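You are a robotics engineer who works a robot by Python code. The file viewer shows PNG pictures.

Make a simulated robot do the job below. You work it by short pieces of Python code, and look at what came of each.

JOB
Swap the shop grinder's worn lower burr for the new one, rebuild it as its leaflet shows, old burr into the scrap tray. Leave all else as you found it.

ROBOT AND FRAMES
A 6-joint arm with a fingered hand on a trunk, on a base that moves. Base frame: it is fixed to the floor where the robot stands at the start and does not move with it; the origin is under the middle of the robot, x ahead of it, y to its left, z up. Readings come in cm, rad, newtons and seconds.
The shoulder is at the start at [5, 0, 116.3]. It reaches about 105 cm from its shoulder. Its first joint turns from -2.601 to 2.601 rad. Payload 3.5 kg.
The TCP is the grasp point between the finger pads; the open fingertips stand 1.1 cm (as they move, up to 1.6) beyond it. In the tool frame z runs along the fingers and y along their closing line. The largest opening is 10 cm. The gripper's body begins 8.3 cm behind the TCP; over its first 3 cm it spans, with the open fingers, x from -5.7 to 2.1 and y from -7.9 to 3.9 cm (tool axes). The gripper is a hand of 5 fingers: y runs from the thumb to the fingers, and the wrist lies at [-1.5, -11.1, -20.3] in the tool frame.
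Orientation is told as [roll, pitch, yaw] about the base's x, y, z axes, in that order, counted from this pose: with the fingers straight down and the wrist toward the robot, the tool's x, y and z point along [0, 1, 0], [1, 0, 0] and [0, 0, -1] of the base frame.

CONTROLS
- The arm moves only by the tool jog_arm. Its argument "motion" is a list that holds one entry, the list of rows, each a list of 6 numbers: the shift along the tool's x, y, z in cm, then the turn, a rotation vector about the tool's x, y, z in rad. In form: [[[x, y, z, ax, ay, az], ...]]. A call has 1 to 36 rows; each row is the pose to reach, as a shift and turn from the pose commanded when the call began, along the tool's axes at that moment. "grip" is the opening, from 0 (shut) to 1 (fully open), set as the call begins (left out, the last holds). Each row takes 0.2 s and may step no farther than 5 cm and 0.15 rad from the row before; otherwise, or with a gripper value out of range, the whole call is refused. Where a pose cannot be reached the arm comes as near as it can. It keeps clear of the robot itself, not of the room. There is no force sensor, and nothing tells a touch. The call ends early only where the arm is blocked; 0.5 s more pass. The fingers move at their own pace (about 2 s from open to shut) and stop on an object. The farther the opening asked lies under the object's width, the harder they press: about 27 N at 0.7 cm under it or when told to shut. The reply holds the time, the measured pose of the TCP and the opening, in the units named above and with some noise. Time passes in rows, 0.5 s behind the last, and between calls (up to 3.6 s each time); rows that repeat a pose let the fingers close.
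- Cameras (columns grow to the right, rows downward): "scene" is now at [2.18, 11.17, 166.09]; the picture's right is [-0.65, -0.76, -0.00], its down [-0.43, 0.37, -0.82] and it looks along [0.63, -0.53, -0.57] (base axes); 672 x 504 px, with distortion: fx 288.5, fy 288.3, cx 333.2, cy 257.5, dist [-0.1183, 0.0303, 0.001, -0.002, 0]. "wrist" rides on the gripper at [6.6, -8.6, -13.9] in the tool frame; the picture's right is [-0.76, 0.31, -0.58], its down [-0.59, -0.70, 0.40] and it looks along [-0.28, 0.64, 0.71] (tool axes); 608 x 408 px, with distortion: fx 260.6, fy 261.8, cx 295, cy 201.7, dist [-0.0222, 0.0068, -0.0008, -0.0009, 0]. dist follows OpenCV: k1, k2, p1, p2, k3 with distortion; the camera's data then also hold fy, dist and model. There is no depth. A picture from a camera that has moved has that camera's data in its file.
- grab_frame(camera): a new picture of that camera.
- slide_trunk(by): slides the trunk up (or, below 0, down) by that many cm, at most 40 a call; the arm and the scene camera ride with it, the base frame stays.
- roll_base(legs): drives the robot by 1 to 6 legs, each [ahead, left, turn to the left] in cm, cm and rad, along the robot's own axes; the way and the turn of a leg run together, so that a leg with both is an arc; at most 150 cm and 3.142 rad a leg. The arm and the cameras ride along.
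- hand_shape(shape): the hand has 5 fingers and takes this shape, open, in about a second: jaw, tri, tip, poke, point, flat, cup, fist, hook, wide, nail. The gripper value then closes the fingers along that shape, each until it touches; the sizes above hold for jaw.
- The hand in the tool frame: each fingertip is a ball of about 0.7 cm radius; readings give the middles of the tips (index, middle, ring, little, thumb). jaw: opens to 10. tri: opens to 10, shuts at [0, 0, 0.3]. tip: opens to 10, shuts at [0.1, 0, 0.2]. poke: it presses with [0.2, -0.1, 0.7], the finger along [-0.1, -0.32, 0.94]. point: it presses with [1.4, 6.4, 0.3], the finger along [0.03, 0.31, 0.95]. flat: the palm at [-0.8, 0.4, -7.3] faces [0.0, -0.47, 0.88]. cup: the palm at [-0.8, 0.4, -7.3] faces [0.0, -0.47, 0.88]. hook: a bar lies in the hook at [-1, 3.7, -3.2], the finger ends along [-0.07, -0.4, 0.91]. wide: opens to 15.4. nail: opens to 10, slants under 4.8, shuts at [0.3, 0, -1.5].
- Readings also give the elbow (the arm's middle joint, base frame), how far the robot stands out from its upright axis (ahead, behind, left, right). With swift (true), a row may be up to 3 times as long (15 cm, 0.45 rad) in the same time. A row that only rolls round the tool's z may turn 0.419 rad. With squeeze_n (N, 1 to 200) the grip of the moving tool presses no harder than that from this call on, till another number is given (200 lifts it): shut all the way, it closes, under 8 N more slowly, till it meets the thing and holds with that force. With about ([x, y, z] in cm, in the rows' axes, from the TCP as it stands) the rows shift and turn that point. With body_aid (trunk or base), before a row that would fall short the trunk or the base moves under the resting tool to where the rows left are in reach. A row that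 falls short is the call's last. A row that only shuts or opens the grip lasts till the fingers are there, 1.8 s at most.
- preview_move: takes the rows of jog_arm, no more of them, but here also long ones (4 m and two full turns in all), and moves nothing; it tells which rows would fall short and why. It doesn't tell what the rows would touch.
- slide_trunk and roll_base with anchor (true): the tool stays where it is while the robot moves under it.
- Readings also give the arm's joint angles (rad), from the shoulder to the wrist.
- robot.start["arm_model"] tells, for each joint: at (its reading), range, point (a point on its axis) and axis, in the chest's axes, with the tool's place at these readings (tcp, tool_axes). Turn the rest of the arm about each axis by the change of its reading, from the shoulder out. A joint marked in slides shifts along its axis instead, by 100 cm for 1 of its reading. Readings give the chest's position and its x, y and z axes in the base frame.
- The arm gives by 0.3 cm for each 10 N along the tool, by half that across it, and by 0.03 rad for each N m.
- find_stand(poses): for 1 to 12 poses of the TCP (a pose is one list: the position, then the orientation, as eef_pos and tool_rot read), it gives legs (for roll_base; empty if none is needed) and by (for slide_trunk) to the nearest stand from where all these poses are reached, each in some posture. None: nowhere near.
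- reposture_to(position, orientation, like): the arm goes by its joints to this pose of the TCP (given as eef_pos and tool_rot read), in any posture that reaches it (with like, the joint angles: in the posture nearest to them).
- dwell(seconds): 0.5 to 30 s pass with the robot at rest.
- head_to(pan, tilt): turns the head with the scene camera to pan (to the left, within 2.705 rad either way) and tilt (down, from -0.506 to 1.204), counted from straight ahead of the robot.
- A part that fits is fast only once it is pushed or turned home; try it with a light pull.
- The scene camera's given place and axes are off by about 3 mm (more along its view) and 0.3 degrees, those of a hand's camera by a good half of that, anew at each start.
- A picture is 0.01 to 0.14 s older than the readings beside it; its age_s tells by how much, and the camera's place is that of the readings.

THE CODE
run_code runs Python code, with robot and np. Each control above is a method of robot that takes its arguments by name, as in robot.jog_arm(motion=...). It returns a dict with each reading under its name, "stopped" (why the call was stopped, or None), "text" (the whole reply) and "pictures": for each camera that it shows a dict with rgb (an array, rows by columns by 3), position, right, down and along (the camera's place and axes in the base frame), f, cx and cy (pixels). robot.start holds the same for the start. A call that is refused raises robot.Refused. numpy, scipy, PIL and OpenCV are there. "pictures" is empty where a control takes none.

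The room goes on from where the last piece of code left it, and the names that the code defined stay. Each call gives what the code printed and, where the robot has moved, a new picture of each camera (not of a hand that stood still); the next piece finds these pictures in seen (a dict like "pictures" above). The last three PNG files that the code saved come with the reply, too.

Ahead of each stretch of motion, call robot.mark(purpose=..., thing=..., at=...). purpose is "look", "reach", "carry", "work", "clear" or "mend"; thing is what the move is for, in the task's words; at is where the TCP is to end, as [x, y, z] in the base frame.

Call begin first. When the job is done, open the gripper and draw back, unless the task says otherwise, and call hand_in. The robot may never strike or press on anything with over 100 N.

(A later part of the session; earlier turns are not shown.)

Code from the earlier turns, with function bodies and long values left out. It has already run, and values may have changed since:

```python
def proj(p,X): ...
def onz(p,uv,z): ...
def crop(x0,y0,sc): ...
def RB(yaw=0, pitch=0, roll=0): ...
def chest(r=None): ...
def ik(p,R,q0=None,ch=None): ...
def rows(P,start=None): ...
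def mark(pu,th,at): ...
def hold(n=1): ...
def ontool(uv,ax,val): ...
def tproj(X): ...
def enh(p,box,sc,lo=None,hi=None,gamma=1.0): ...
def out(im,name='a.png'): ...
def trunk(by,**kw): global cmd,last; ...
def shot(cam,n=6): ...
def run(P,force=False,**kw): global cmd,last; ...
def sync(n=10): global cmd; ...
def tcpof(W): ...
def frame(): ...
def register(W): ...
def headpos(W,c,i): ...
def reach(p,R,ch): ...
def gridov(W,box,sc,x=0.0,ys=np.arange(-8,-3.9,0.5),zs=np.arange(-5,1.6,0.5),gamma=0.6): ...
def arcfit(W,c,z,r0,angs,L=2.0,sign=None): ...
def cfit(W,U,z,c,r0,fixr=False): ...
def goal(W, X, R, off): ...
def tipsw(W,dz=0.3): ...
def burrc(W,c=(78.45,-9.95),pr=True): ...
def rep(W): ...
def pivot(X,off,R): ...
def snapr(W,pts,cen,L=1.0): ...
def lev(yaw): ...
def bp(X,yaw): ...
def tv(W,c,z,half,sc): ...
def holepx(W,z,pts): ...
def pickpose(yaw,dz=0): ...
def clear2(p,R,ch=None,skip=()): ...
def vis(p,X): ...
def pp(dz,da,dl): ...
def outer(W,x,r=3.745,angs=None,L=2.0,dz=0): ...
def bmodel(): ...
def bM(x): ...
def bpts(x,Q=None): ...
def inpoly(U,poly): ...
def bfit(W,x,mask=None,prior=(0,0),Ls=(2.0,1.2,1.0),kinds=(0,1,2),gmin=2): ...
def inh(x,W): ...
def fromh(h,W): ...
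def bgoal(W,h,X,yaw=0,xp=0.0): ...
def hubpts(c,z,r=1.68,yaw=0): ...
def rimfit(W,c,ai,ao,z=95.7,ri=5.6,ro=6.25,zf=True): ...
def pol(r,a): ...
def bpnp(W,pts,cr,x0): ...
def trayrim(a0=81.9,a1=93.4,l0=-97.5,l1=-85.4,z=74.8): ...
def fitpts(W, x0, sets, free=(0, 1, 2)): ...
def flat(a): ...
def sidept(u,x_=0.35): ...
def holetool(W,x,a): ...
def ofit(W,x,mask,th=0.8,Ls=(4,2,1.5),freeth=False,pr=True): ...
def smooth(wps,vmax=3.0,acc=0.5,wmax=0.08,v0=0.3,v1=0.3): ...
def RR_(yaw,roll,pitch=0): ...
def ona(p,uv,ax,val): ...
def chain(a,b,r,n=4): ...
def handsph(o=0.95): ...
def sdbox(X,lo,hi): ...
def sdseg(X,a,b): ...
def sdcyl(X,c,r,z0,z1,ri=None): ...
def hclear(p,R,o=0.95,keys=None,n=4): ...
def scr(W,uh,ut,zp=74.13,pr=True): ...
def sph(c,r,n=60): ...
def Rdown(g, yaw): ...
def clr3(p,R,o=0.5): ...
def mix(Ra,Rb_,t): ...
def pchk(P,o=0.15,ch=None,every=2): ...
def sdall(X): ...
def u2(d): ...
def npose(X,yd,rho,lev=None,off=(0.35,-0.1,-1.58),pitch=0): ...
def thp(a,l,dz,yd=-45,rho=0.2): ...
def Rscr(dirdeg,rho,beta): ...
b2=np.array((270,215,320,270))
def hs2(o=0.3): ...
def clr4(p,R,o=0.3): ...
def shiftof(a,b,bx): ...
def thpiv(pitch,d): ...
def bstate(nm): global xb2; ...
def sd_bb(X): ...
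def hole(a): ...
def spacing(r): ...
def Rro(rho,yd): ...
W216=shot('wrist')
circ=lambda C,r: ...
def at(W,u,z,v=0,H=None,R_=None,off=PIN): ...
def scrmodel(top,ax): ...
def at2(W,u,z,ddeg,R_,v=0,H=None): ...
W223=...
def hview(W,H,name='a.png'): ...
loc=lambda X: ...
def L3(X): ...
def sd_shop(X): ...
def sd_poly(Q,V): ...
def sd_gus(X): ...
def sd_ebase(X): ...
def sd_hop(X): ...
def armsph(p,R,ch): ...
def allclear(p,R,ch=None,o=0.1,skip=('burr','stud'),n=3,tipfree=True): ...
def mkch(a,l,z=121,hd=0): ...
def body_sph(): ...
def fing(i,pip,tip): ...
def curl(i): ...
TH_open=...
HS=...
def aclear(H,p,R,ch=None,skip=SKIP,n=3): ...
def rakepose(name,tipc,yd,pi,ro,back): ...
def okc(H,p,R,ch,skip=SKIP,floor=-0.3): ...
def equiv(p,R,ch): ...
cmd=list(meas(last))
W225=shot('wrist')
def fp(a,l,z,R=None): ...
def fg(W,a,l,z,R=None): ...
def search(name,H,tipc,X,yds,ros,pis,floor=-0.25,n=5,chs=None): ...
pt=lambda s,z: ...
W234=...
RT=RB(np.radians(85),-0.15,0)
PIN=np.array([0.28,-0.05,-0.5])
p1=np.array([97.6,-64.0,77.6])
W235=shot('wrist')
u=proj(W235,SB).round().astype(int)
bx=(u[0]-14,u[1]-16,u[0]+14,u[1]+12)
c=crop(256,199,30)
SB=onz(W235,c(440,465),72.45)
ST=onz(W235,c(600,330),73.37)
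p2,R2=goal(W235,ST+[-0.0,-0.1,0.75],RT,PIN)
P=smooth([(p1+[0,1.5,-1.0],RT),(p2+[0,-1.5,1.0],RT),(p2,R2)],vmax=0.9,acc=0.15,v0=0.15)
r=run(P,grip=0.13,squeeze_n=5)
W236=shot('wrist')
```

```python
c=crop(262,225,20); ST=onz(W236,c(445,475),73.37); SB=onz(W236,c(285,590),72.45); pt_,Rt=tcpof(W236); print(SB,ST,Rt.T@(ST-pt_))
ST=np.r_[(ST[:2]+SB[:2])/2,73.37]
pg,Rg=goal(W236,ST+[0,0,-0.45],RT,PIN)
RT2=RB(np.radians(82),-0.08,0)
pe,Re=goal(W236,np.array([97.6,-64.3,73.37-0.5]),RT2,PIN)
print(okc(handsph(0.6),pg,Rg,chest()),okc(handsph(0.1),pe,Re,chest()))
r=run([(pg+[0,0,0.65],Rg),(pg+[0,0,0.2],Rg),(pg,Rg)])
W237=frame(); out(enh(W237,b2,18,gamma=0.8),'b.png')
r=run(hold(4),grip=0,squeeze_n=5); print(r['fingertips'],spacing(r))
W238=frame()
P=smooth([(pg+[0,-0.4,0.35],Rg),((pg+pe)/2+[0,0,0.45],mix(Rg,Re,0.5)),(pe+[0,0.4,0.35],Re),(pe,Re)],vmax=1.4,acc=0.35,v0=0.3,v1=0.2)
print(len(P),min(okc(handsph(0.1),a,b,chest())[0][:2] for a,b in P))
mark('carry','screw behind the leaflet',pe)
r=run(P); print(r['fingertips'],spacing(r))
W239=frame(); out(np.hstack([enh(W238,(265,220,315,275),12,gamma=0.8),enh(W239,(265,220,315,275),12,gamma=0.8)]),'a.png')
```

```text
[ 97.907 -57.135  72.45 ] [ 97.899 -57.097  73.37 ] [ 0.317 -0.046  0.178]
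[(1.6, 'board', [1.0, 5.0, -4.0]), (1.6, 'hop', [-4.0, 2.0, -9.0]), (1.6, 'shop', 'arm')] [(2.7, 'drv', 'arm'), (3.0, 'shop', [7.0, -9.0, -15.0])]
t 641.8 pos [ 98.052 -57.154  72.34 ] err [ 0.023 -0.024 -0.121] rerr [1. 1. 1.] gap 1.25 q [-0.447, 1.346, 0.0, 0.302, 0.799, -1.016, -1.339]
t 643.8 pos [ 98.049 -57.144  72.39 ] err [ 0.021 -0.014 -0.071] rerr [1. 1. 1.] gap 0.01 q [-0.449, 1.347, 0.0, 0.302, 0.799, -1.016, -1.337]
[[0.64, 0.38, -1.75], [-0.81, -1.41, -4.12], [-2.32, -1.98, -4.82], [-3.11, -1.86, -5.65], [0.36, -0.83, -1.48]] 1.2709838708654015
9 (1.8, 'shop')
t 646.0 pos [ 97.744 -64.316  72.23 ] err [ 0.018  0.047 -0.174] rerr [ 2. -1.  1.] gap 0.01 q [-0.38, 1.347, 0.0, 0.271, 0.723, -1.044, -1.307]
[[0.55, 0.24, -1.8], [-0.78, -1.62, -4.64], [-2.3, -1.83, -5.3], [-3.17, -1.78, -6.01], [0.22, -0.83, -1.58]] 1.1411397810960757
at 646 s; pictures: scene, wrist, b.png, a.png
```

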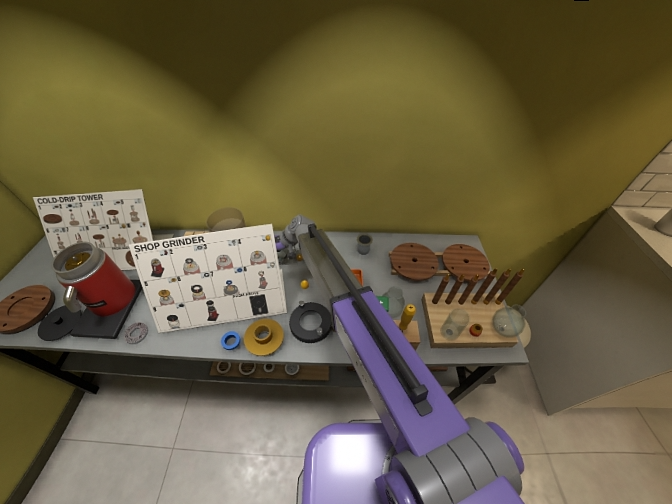

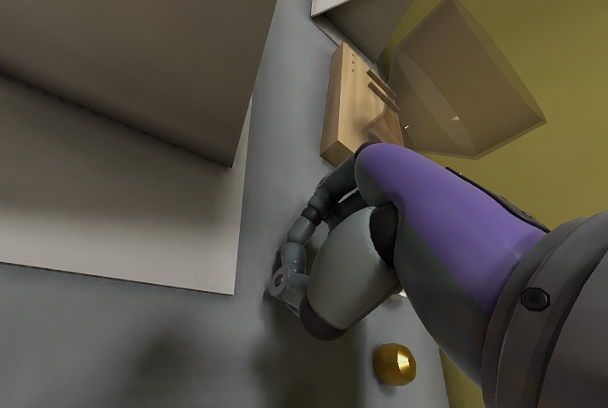

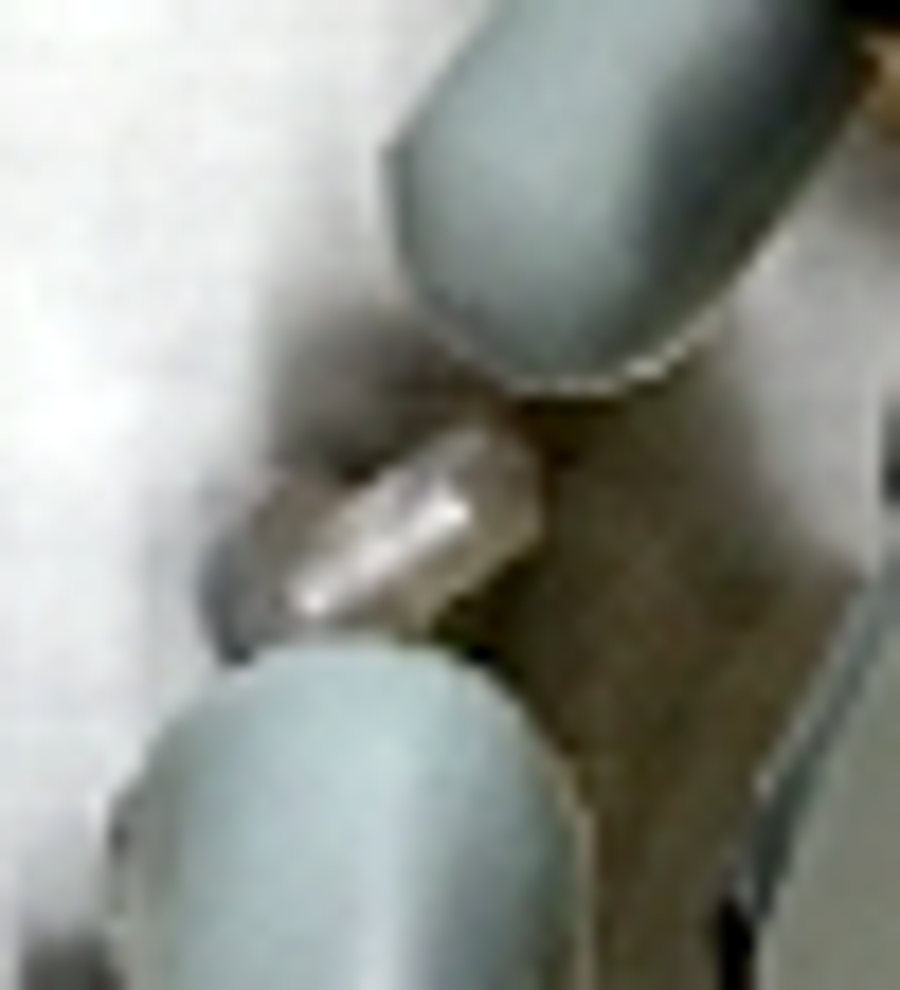

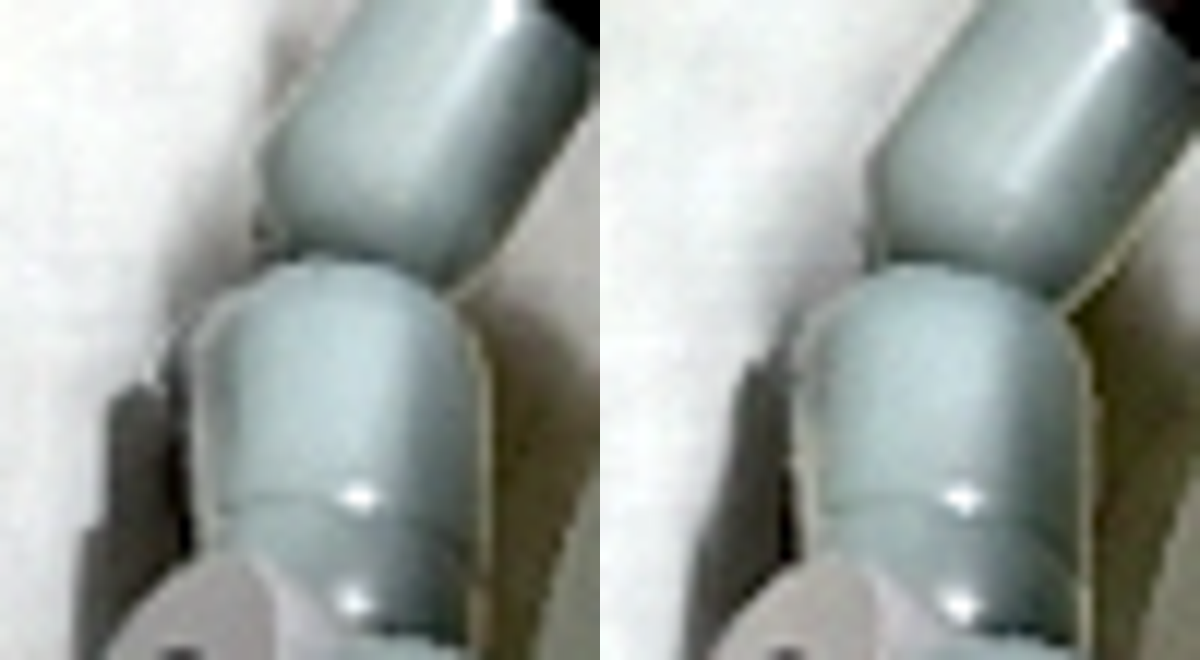

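```python
W239=shot('wrist',8); print(proj(W239,SB),[proj(W239,[97.8,l,72.4]).round() for l in (-58,-60,-62,-64)])
out(enh(W239,(250,140,360,300),6,gamma=0.7),'a.png')
S203=shot('scene',8); out(enh(S203,(262,215,322,285),14),'b.png'); print(proj(S203,SB),proj(S203,[97.7,-64.3,72.4]))
```

```text
[305.969 174.539] [array([303., 181.]), array([300., 199.]), array([296., 220.]), array([292., 243.])]
[253.957 262.548] [272.43  263.402]
at 646 s; pictures: a.png, b.png
```

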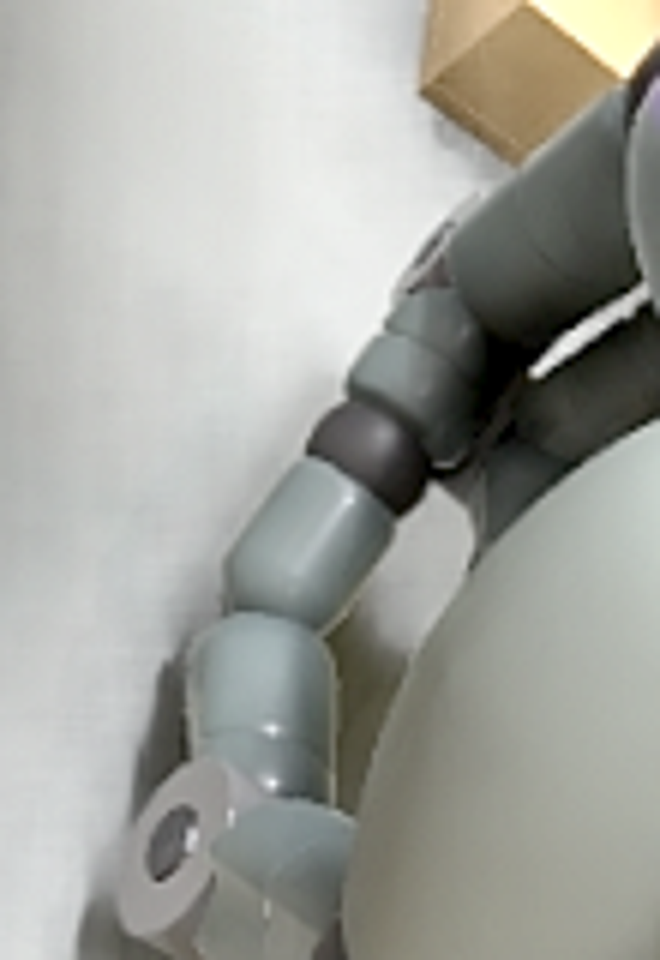

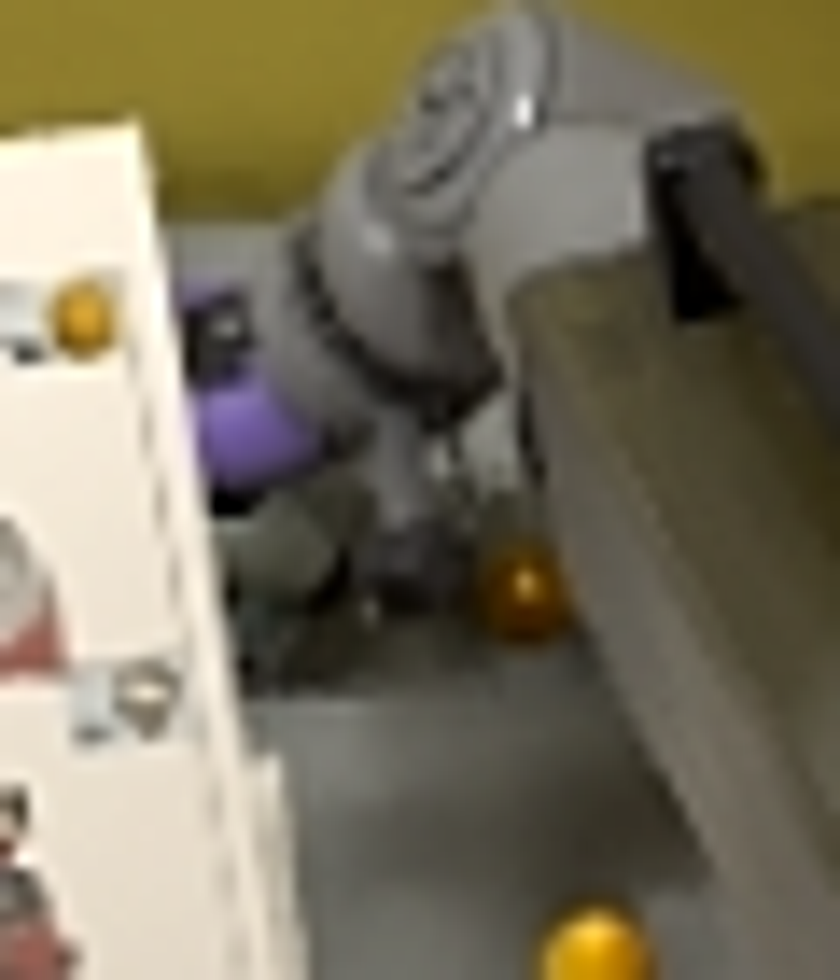

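```python
X=onz(S203,(288.1,258.0),72.4); print(X,proj(W239,X),onz(S203,(262+525/14-.5,215+595/14-.5),73.1))
out(enh(W239,(300,280,470,408),6,gamma=0.6),'a.png')
out(np.hstack([enh(W238,(240,140,360,330),5,gamma=0.7),enh(W239,(240,140,360,330),5,gamma=0.7)]),'b.png')
```

```text
[100.554 -69.932  72.4  ] [313.087 353.203] [100.552 -74.208  73.1  ]
at 646 s; pictures: a.png, b.png
```

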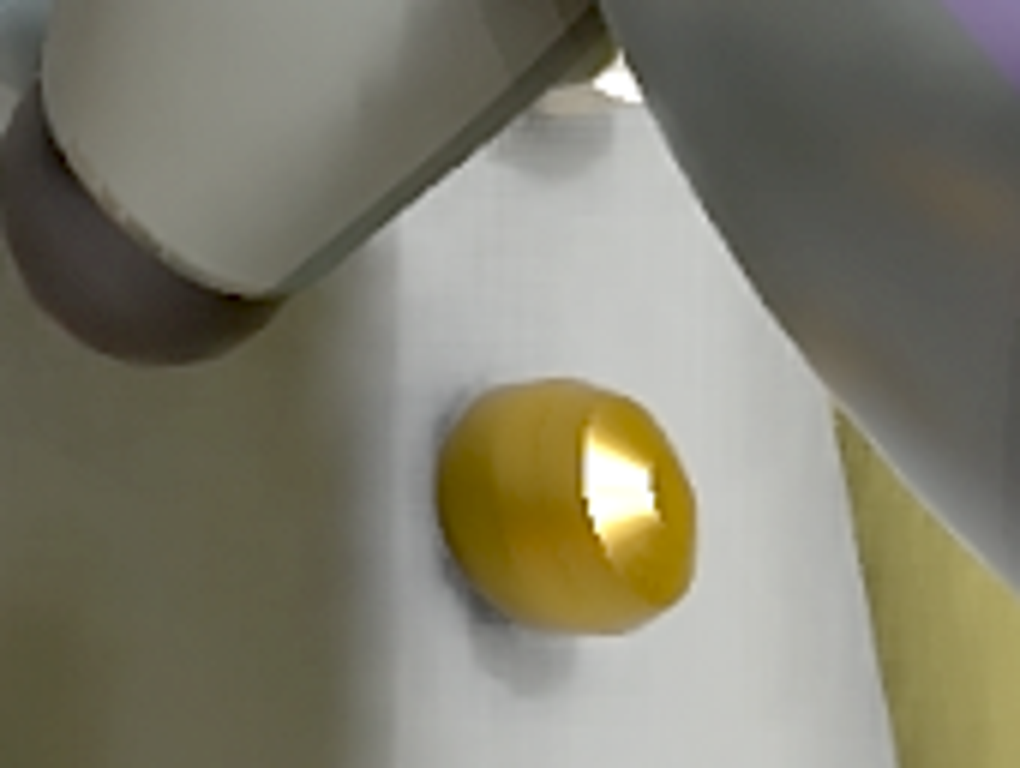

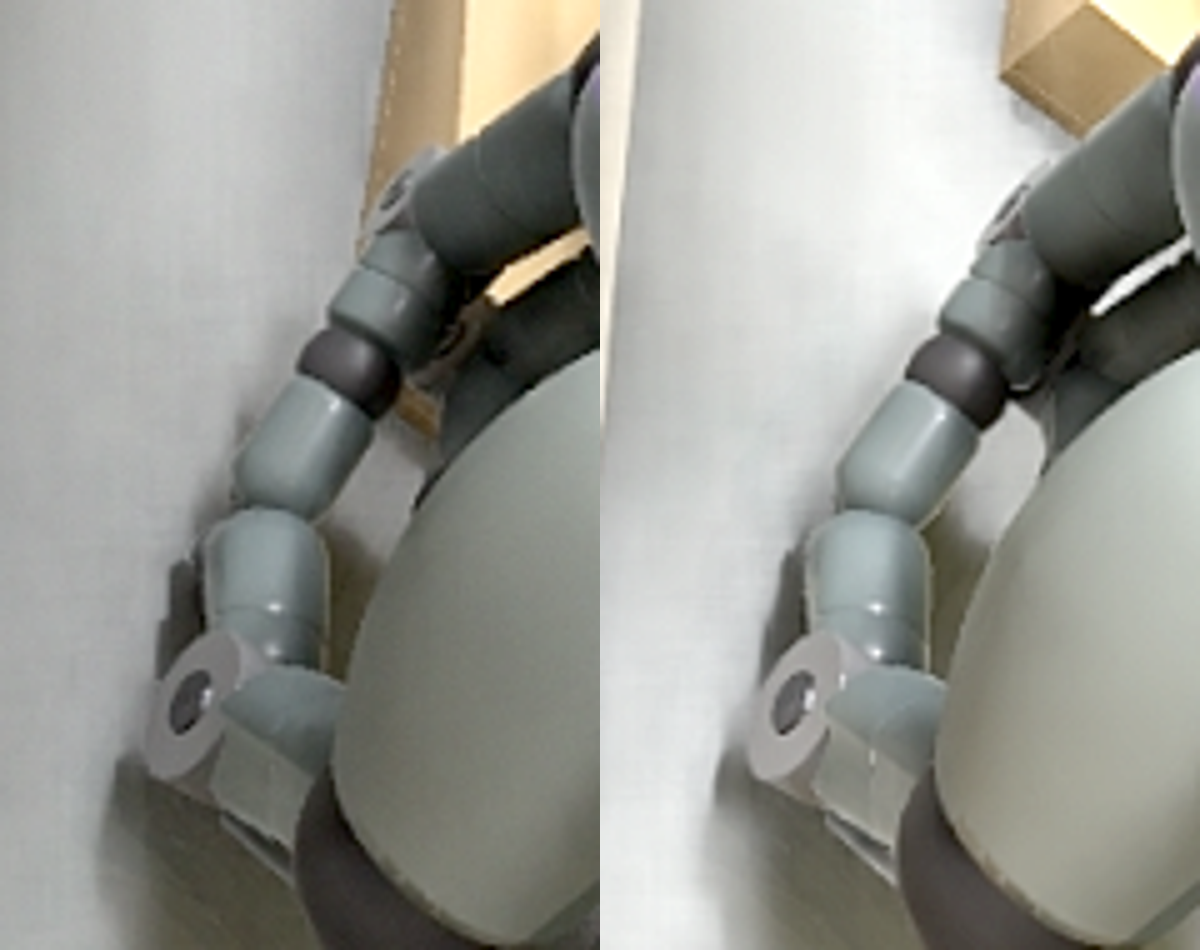

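```python
p0=cmd[0].copy(); R=cmd[1]
P=[(p0+np.array(d),R) for d in ((0,0,0.5),(0.3,0,1.2),(1.0,-0.3,1.8),(1.6,-0.6,2.1))]
print([okc(handsph(0.1),a,b,chest())[0][:2] for a,b in P])
mark('mend','screw behind the leaflet',P[-1][0])
r=run(P); print(r['fingertips'],spacing(r))
W240=shot('wrist',4); out(enh(W240,(220,140,380,330),5,gamma=0.7),'a.png')
```

```text
[(2.8, 'drv'), (2.9, 'shop'), (3.0, 'drv'), (3.0, 'drv')]
t 647.2 pos [ 99.365 -64.931  74.51 ] err [0.04  0.032 0.006] rerr [ 2. -1.  1.] gap 0.01 q [-0.367, 1.379, 0.0, 0.278, 0.714, -1.079, -1.297]
[[0.55, 0.24, -1.8], [-0.78, -1.62, -4.64], [-2.3, -1.83, -5.3], [-3.17, -1.78, -6.01], [0.22, -0.83, -1.58]] 1.1411397810960757
at 647 s; pictures: scene, wrist, a.png
```

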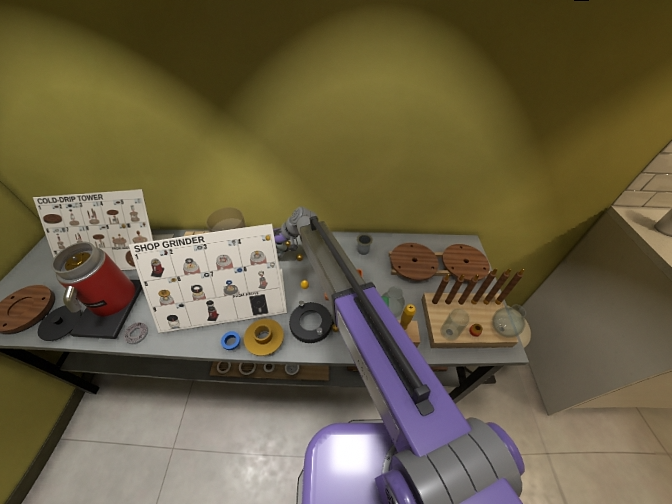

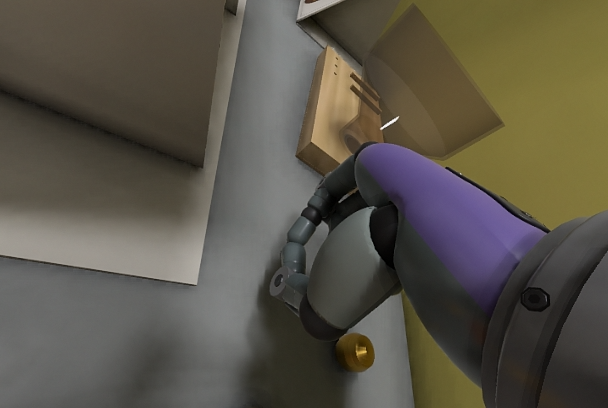

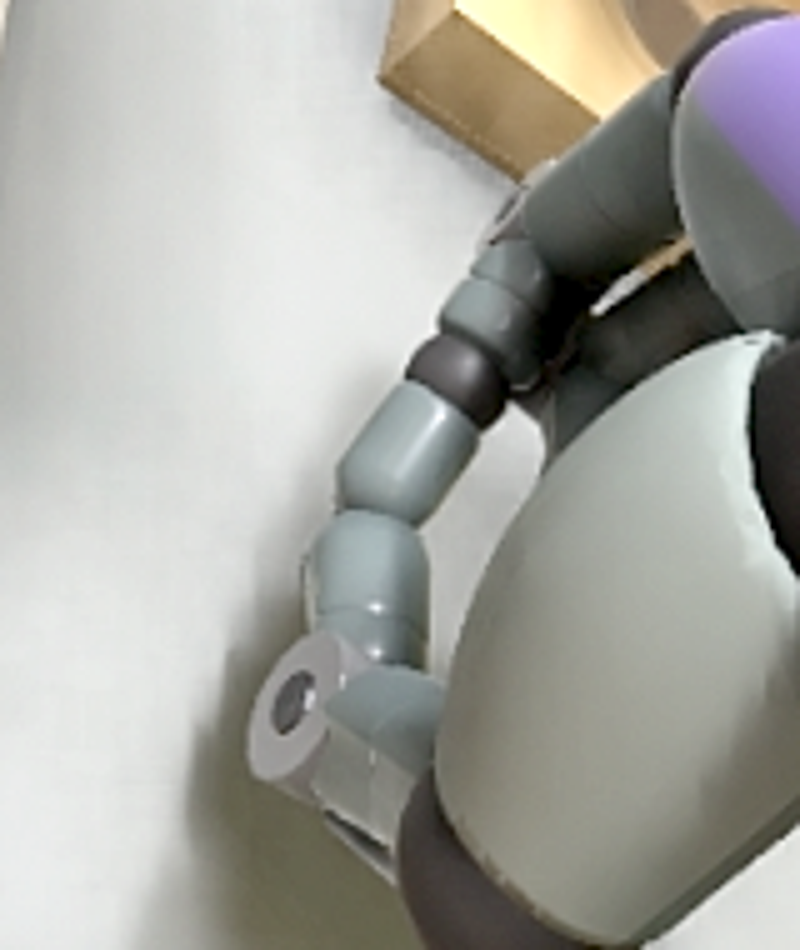

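```python
W240=shot('wrist',14)
bx=(275,222,320,275)
out(np.hstack([enh(W240,bx,14,gamma=0.8),enh(W223,bx,14,gamma=0.8)]),'a.png')
print(tproj([[-0.35,0,-0.55],[0.7,0,-0.6],[0.25,0,0.3],[-0.9,0,-0.5]]))
S204=shot('scene',10); out(enh(S204,(262,215,322,285),14),'b.png')
print([ (X,proj(W240,[*X,72.4]).round()) for X in ((100,-57),(101,-60),(102,-63),(104,-57),(104,-65),(100,-63))])
```

```text
[[297.938 250.171]
 [286.088 241.113]
 [283.753 248.727]
 [303.739 254.861]]
[((100, -57), array([296., 187.])), ((101, -60), array([300., 218.])), ((102, -63), array([305., 253.])), ((104, -57), array([328., 208.])), ((104, -65), array([321., 286.])), ((100, -63), array([285., 242.]))]
at 647 s; pictures: a.png, b.png
```

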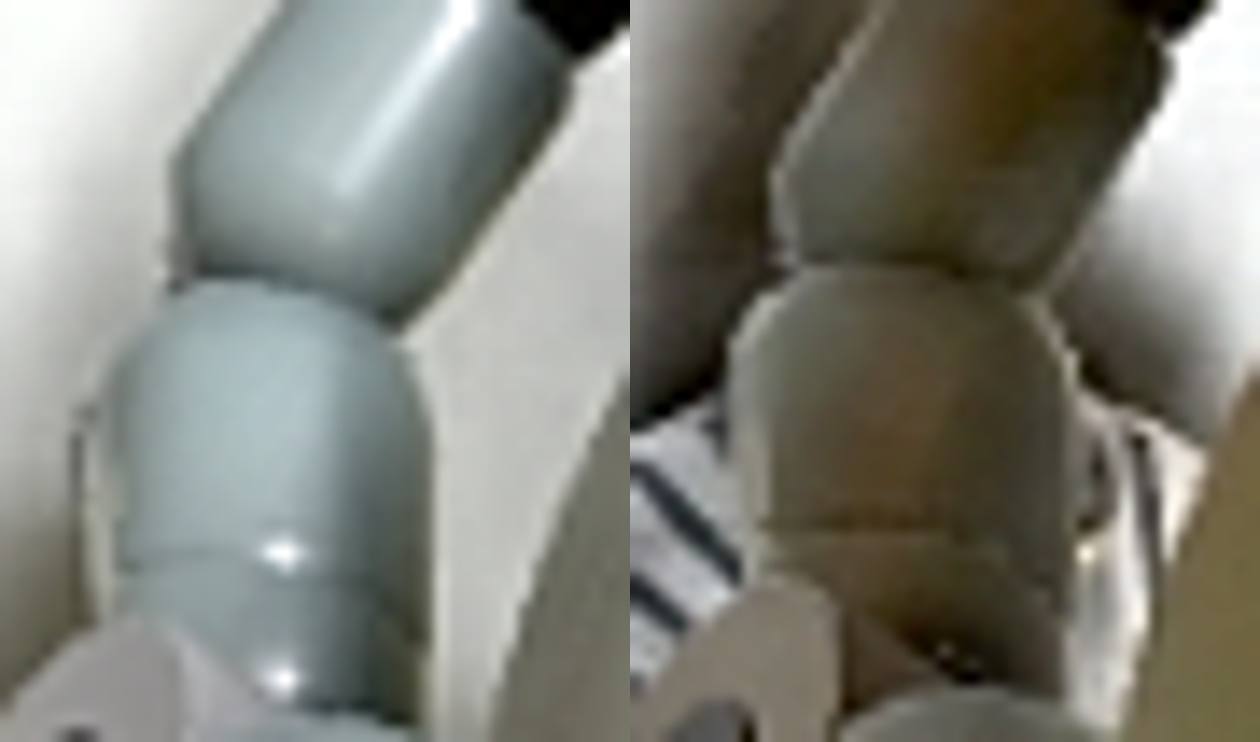

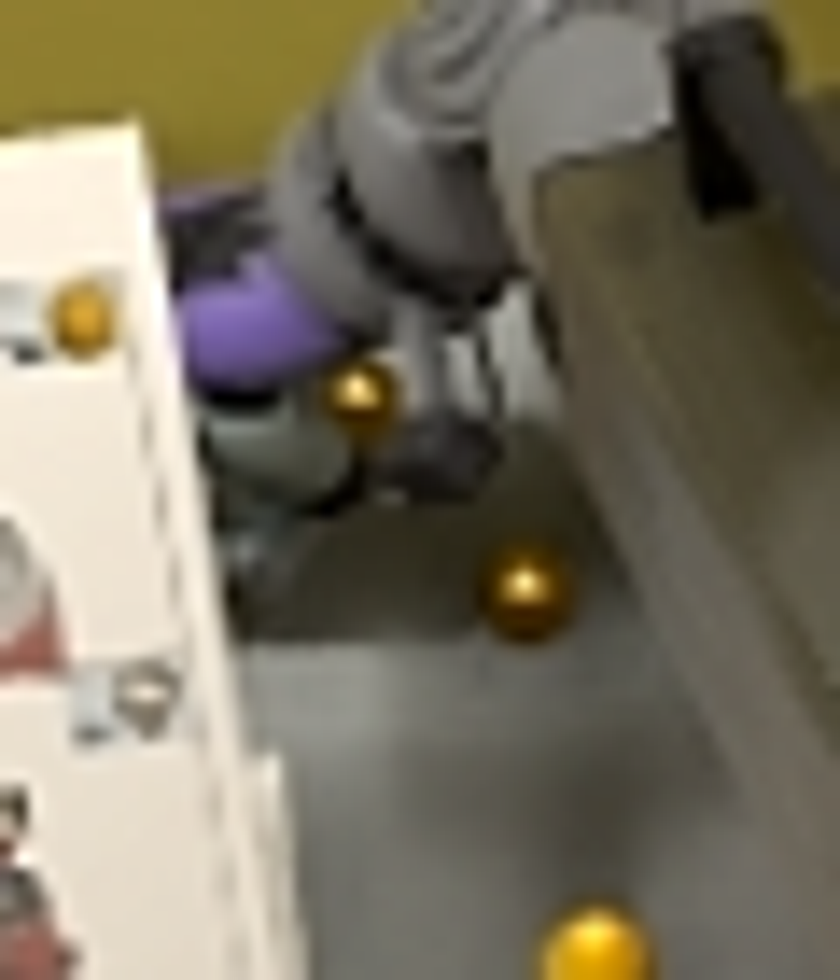

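```python
RL=RB(np.radians(58),-0.05,0); pL=np.array([95.5,-74.0,75.5])
P=smooth([(np.array([98,-68.5,75.2]),mix(cmd[1],RL,0.4)),(pL,RL)],vmax=1.8,acc=0.3,wmax=0.08)
cl=[okc(handsph(0.1),a,b,chest())[0][:2] for a,b in P]; print(cl)
if min(c_[0] for c_ in cl)>1:
    r=run(P); print(r['fingertips'],spacing(r))
    W241=shot('wrist',6); out(enh(W241,(200,90,400,300),4.5,gamma=0.7),'a.png')
    S205=shot('scene',12); u=proj(S205,cmd[0]).round().astype(int); out(enh(S205,(u[0]-25,u[1]-30,u[0]+25,u[1]+20),18),'b.png')
```

```text
[(2.9, 'drv'), (2.8, 'drv'), (2.7, 'drv'), (2.6, 'drv'), (2.4, 'drv'), (2.2, 'drv'), (2.0, 'drv'), (1.8, 'drv'), (1.7, 'drv'), (1.6, 'drv')]
t 649.6 pos [ 95.441 -74.145  75.62 ] err [-0.059 -0.145  0.12 ] rerr [-1.  3.  3.] gap 0.01 q [-0.311, 1.372, 0.0, 0.169, 0.552, -0.878, -0.93]
[[0.55, 0.24, -1.8], [-0.78, -1.62, -4.64], [-2.3, -1.83, -5.3], [-3.17, -1.78, -6.01], [0.22, -0.83, -1.58]] 1.1411397810960757
at 650 s; pictures: scene, wrist, a.png, b.png
```

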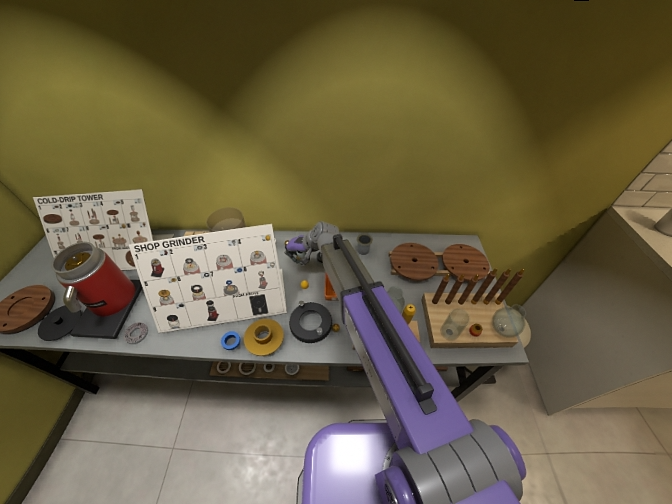

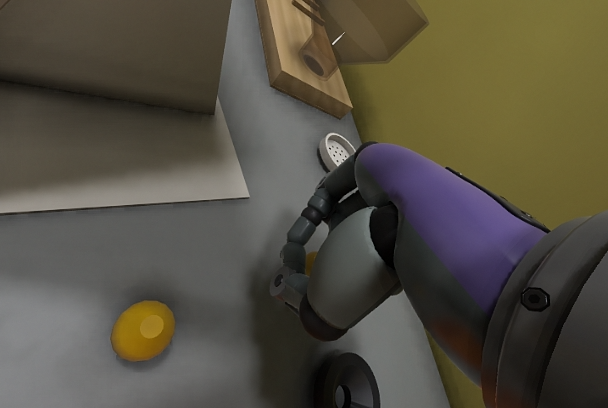

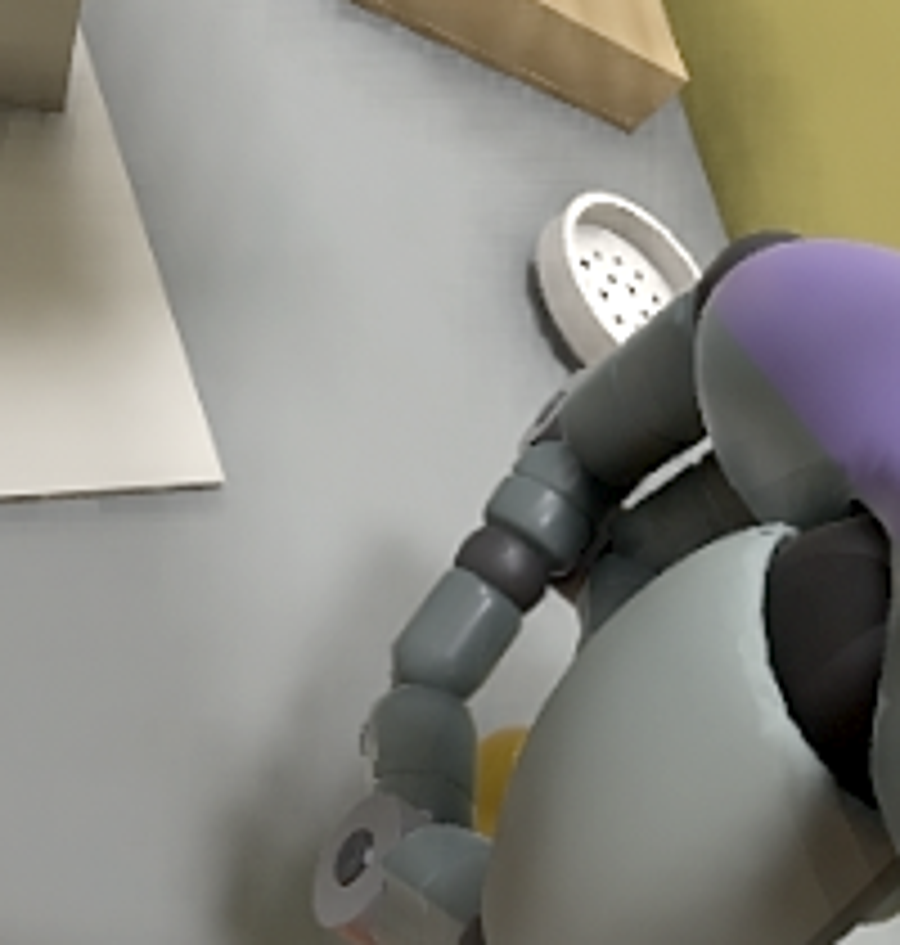

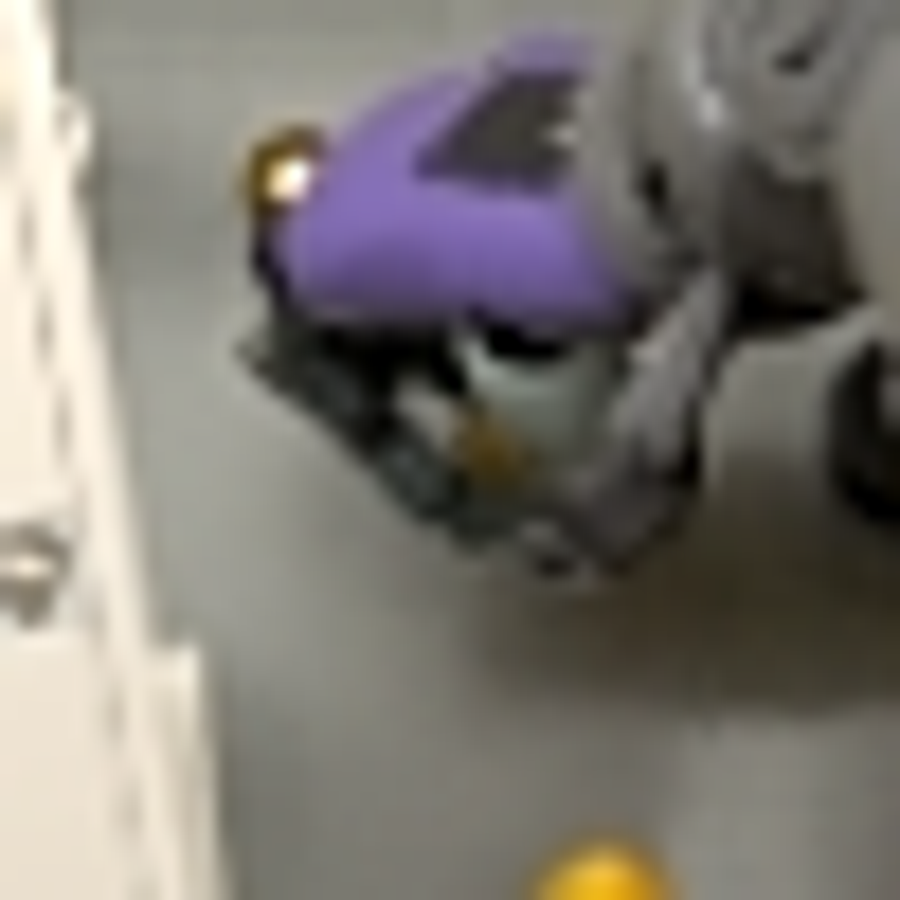

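```python
W241=shot('wrist',16)
bx=(270,230,310,272)
out(np.vstack([np.hstack([enh(W241,bx,12,gamma=0.9),enh(W240,bx,12,gamma=0.9)]),np.hstack([enh(W225,bx,12,gamma=0.9),enh(W216,bx,12,gamma=0.9)])]),'a.png')
```

```text
at 650 s; pictures: a.png
```

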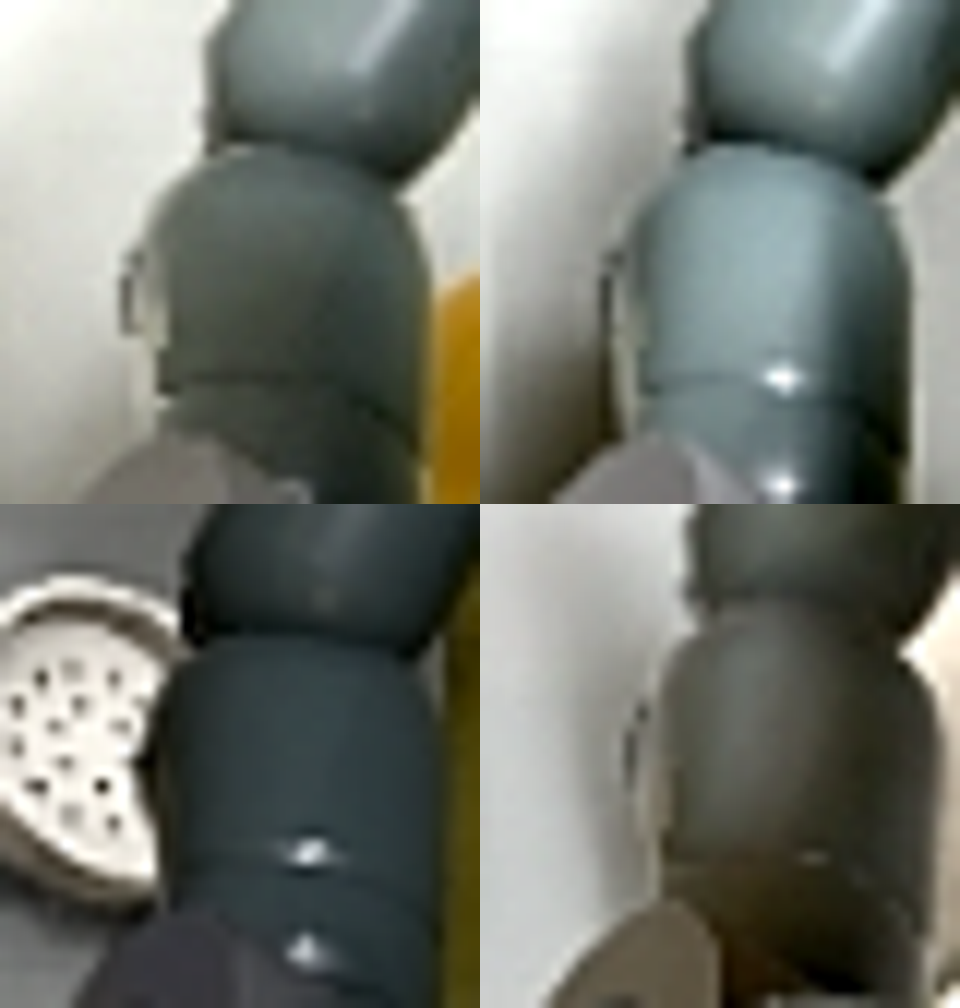

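```python
r=trunk(12.5,anchor=True); print(spacing(r))
cmd=[cmd[0],cmd[1]]; sync()
W242=frame()
RV=RB(np.radians(58)); X0=np.array([95.3,-73.6,72.05]); ux=RV[:,0]
g=lambda u,z:goal(W242,X0+ux*u+[0,0,z],RV,PIN)
P=smooth([g(0,1.2),g(0.1,0.7),g(0.35,0.35),g(0.6,0.2)],vmax=0.9,acc=0.2,v1=0.15)
cl=[okc(handsph(0.1),a,b,chest())[0][:2] for a,b in P]; print(cl)
if min(c_[0] for c_ in cl)>1:
    r=run(P); print(r['fingertips'],spacing(r))
    W243=shot('wrist',4); out(enh(W243,(265,220,325,275),16,gamma=0.8),'a.png')
```

```text
trunk None [-5.98, -108.77, 120.42] [ 95.663 -73.944  75.47 ] [ 0.163  0.056 -0.03 ]
1.1411397810960757
sync shift [0.04  0.001 0.081] mrad [ 0.1 -0.5 -0.1] rms 0.028
[(3.6, 'ball1'), (3.2, 'ball1'), (2.9, 'ball1'), (2.5, 'ball1'), (1.8, 'ball1'), (1.4, 'ball1'), (1.2, 'ball1'), (1.2, 'ball1')]
t 654.1 pos [ 95.135 -73.464  71.66 ] err [ 0.074 -0.141  0.053] rerr [-2.  0.  3.] gap 0.01 q [-0.332, 1.154, 0.0, 0.222, 0.609, -0.705, -1.04]
[[0.57, 0.22, -1.78], [-0.82, -1.41, -4.66], [-2.3, -1.83, -5.3], [-3.17, -1.78, -6.01], [0.19, -0.74, -1.61]] 1.046374693883601
at 654 s; pictures: scene, wrist, a.png
```

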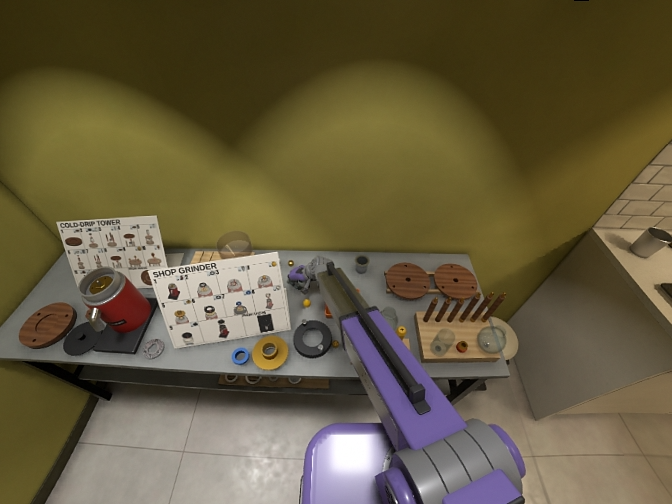

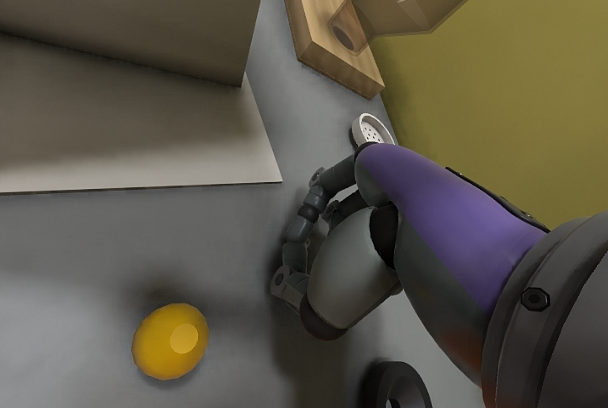

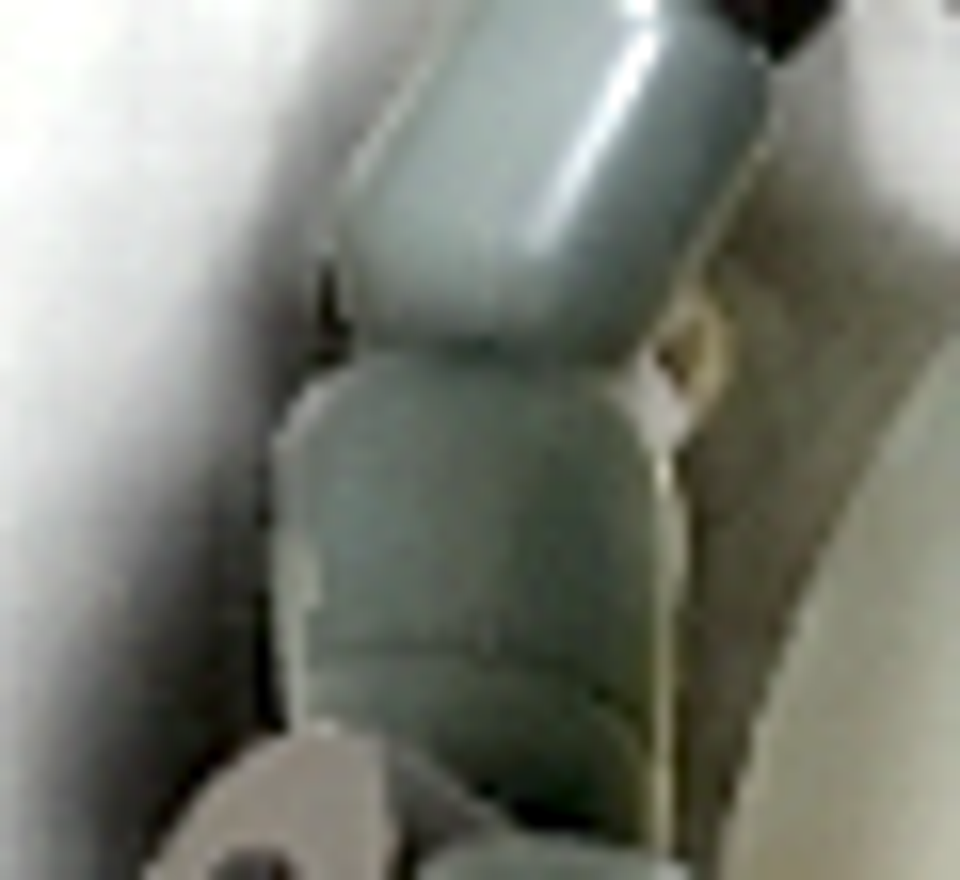

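```python
RT=RB(np.radians(25),-0.15,0)
p0=cmd[0].copy(); ux=cmd[1][:,0]
pH=np.array([96.3,-75.6,75.6])
P=smooth([(p0+0.35*ux+[0,0,0.3],cmd[1]),(p0+0.4*ux+[0,0,1.6],cmd[1]),(np.array([95.5,-74.3,75.0]),mix(cmd[1],RT,0.45)),(pH,RT)],vmax=1.3,acc=0.3,wmax=0.12)
cl=[okc(handsph(0.6),a,b,chest())[0][:2] for a,b in P]; print(cl)
if min(c_[0] for c_ in cl)>0.9:
    mark('clear','screw on the bench',pH)
    r=run(P); W244=shot('wrist',6); out(enh(W244,(220,200,320,290),10,gamma=0.8),'a.png')
```

```text
[(1.6, 'ball1'), (2.3, 'ball1'), (2.6, 'cap'), (2.9, 'cap'), (3.1, 'ball1'), (2.9, 'shop'), (2.3, 'shop'), (1.9, 'shop'), (1.7, 'shop')]
t 656.5 pos [ 96.137 -75.722  75.69 ] err [-0.163 -0.122  0.09 ] rerr [ 2.  1. -1.] gap 0.01 q [-0.379, 1.15, 0.0, 0.162, 0.077, -0.354, -0.094]
at 656 s; pictures: scene, wrist, a.png
```

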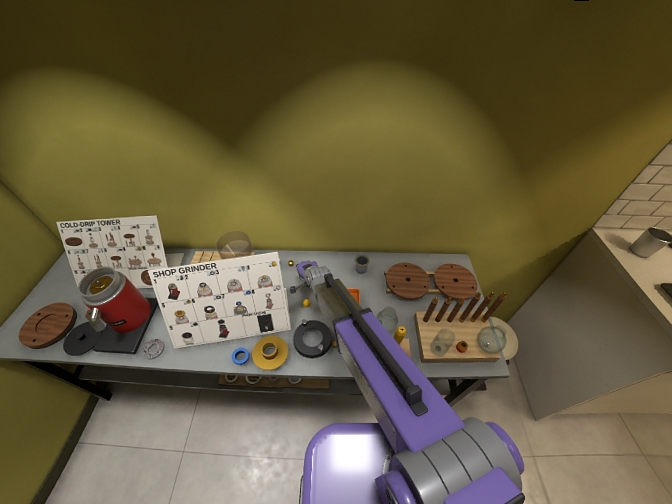

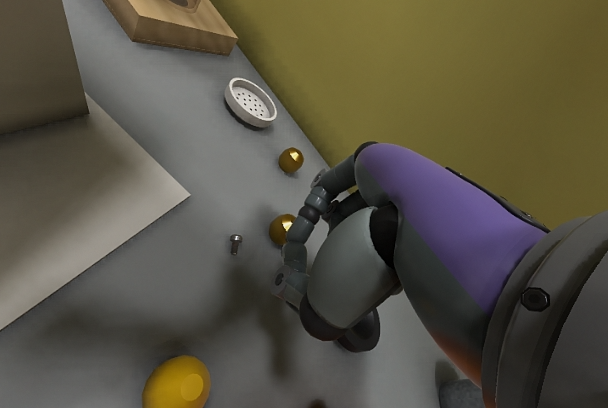

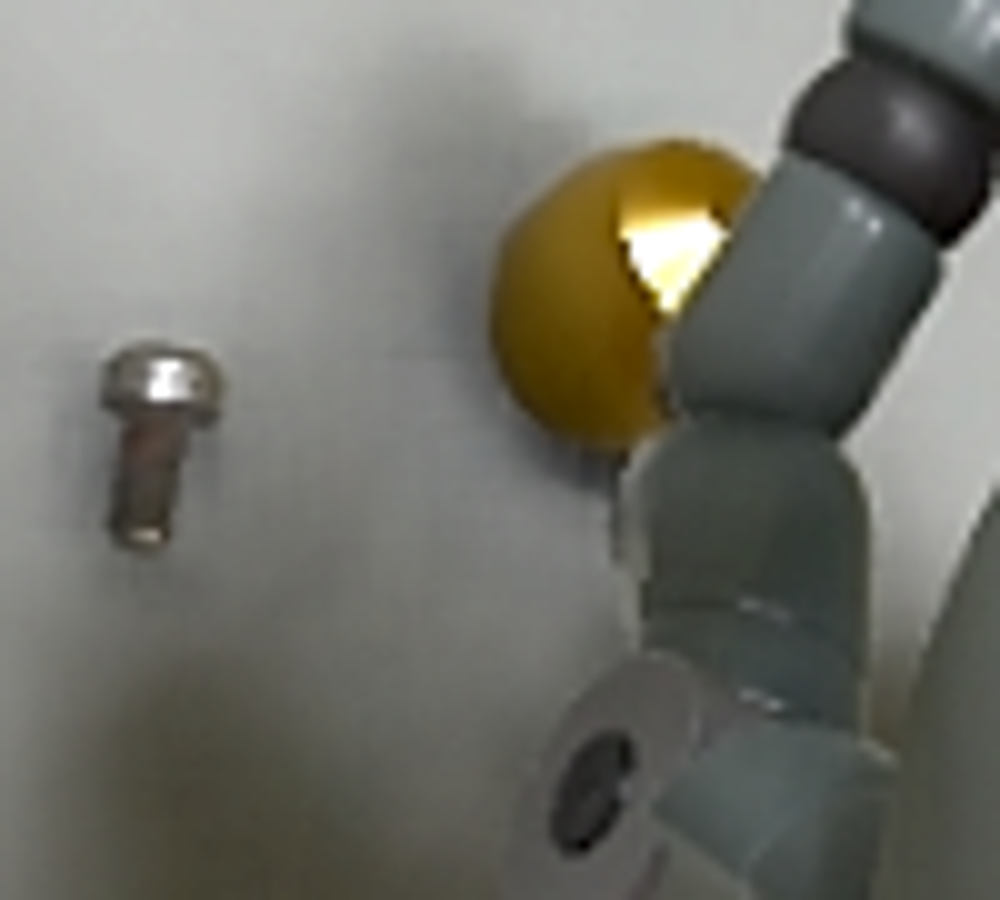

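```python
c=crop(220,200,10); HB_,TB_=scr(W244,c(163,385),c(141,535),zp=72.08)
dB=np.degrees(np.arctan2(*(TB_-HB_)[1::-1]))%360; print(dB, 'ball',onz(W244,c(645,295),73.15))
print('W243 head',ontool((305,243),2,-0.7))
```

```text
head [ 95.747 -72.78   72.5  ] tip [ 95.003 -73.581  72.28 ] len 1.12 dir -133.0 | tool [2.787 0.273 3.311] [ 2.373 -0.761  3.38 ]
227.09937229468602 ball [ 99.767 -74.354  73.15 ]
W243 head [-0.586  0.689 -0.7  ]
at 656 s; pictures: none, as the robot has not moved
```

```python
PS=HB_[:2]+0.72*u2(dB)[:2]
for yd in (105,115,122,130,137):
    for pi in (0,):
        R=RB(np.radians(yd),pi); p=np.r_[PS,72.05]-R@[0.28,0,-0.55]
        mid=(p+[0,0,4],RB(np.radians(80)))
        t=robot.preview_move(motion=[rows([mid,(p+[0,0,2],R),(p,R)])])['text']
        print(yd,round(reach(p,R,chest()),1),ik(p,R)[0].round(2),okc(handsph(0.7),p,R,chest(),floor=-0.5)[:2],t[:150].replace('\n',' | '))
```

```text
105 78.5 [-0.29  1.2   0.    0.31  0.69 -1.25 -1.77] [(0.8, 'ball1', [-2.0, -2.0, -4.0]), (4.8, 'wash', [0.0, -5.0, -6.0])] every row is in reach | fingertips at the last pose, as now bent (base frame): [[70.2, -97.0, 73.3], [71.6, -98.9, 76.1], [73.0, -99.3, 76.8], [73.9, -9
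115 80.3 [-0.29  1.21  0.    0.32  0.66 -1.35 -1.89] [(0.8, 'ball1', [-2.0, -2.0, -4.0]), (4.7, 'wash', [0.0, -5.0, -6.0])] every row is in reach | fingertips at the last pose, as now bent (base frame): [[70.2, -97.1, 73.3], [71.8, -98.7, 76.1], [73.3, -98.8, 76.8], [74.2, -9
122 81.5 [-0.3   1.21  0.    0.34  0.63 -1.42 -1.97] [(0.6, 'ball1', [-0.0, -4.0, -2.0]), (4.6, 'wash', [0.0, -5.0, -6.0])] every row is in reach | fingertips at the last pose, as now bent (base frame): [[70.1, -97.1, 73.3], [72.0, -98.5, 76.1], [73.5, -98.5, 76.8], [74.3, -9
130 82.9 [-0.31  1.22  0.    0.35  0.6  -1.5  -2.07] [(0.1, 'ball1', [-0.0, -4.0, -2.0]), (4.7, 'wash', [0.0, -5.0, -6.0])] would fall short: row 3 (row 3: joint 3 at its end (1 is at the shoulder); short by 1.8 cm and 0.035 rad; the last pose is in reach with the trunk mov
137 83.9 [-0.32  1.22  0.    0.36  0.56 -1.56 -2.16] [(-0.4, 'ball1', [-0.0, -4.0, -2.0]), (4.9, 'wash', [0.0, -5.0, -6.0])] would fall short: row 2, 3 (row 2: joint 3 at its end (1 is at the shoulder); short by 0.4 cm and 0.14 rad; the last pose is in reach with the trunk m
at 656 s; pictures: scene, wrist
```

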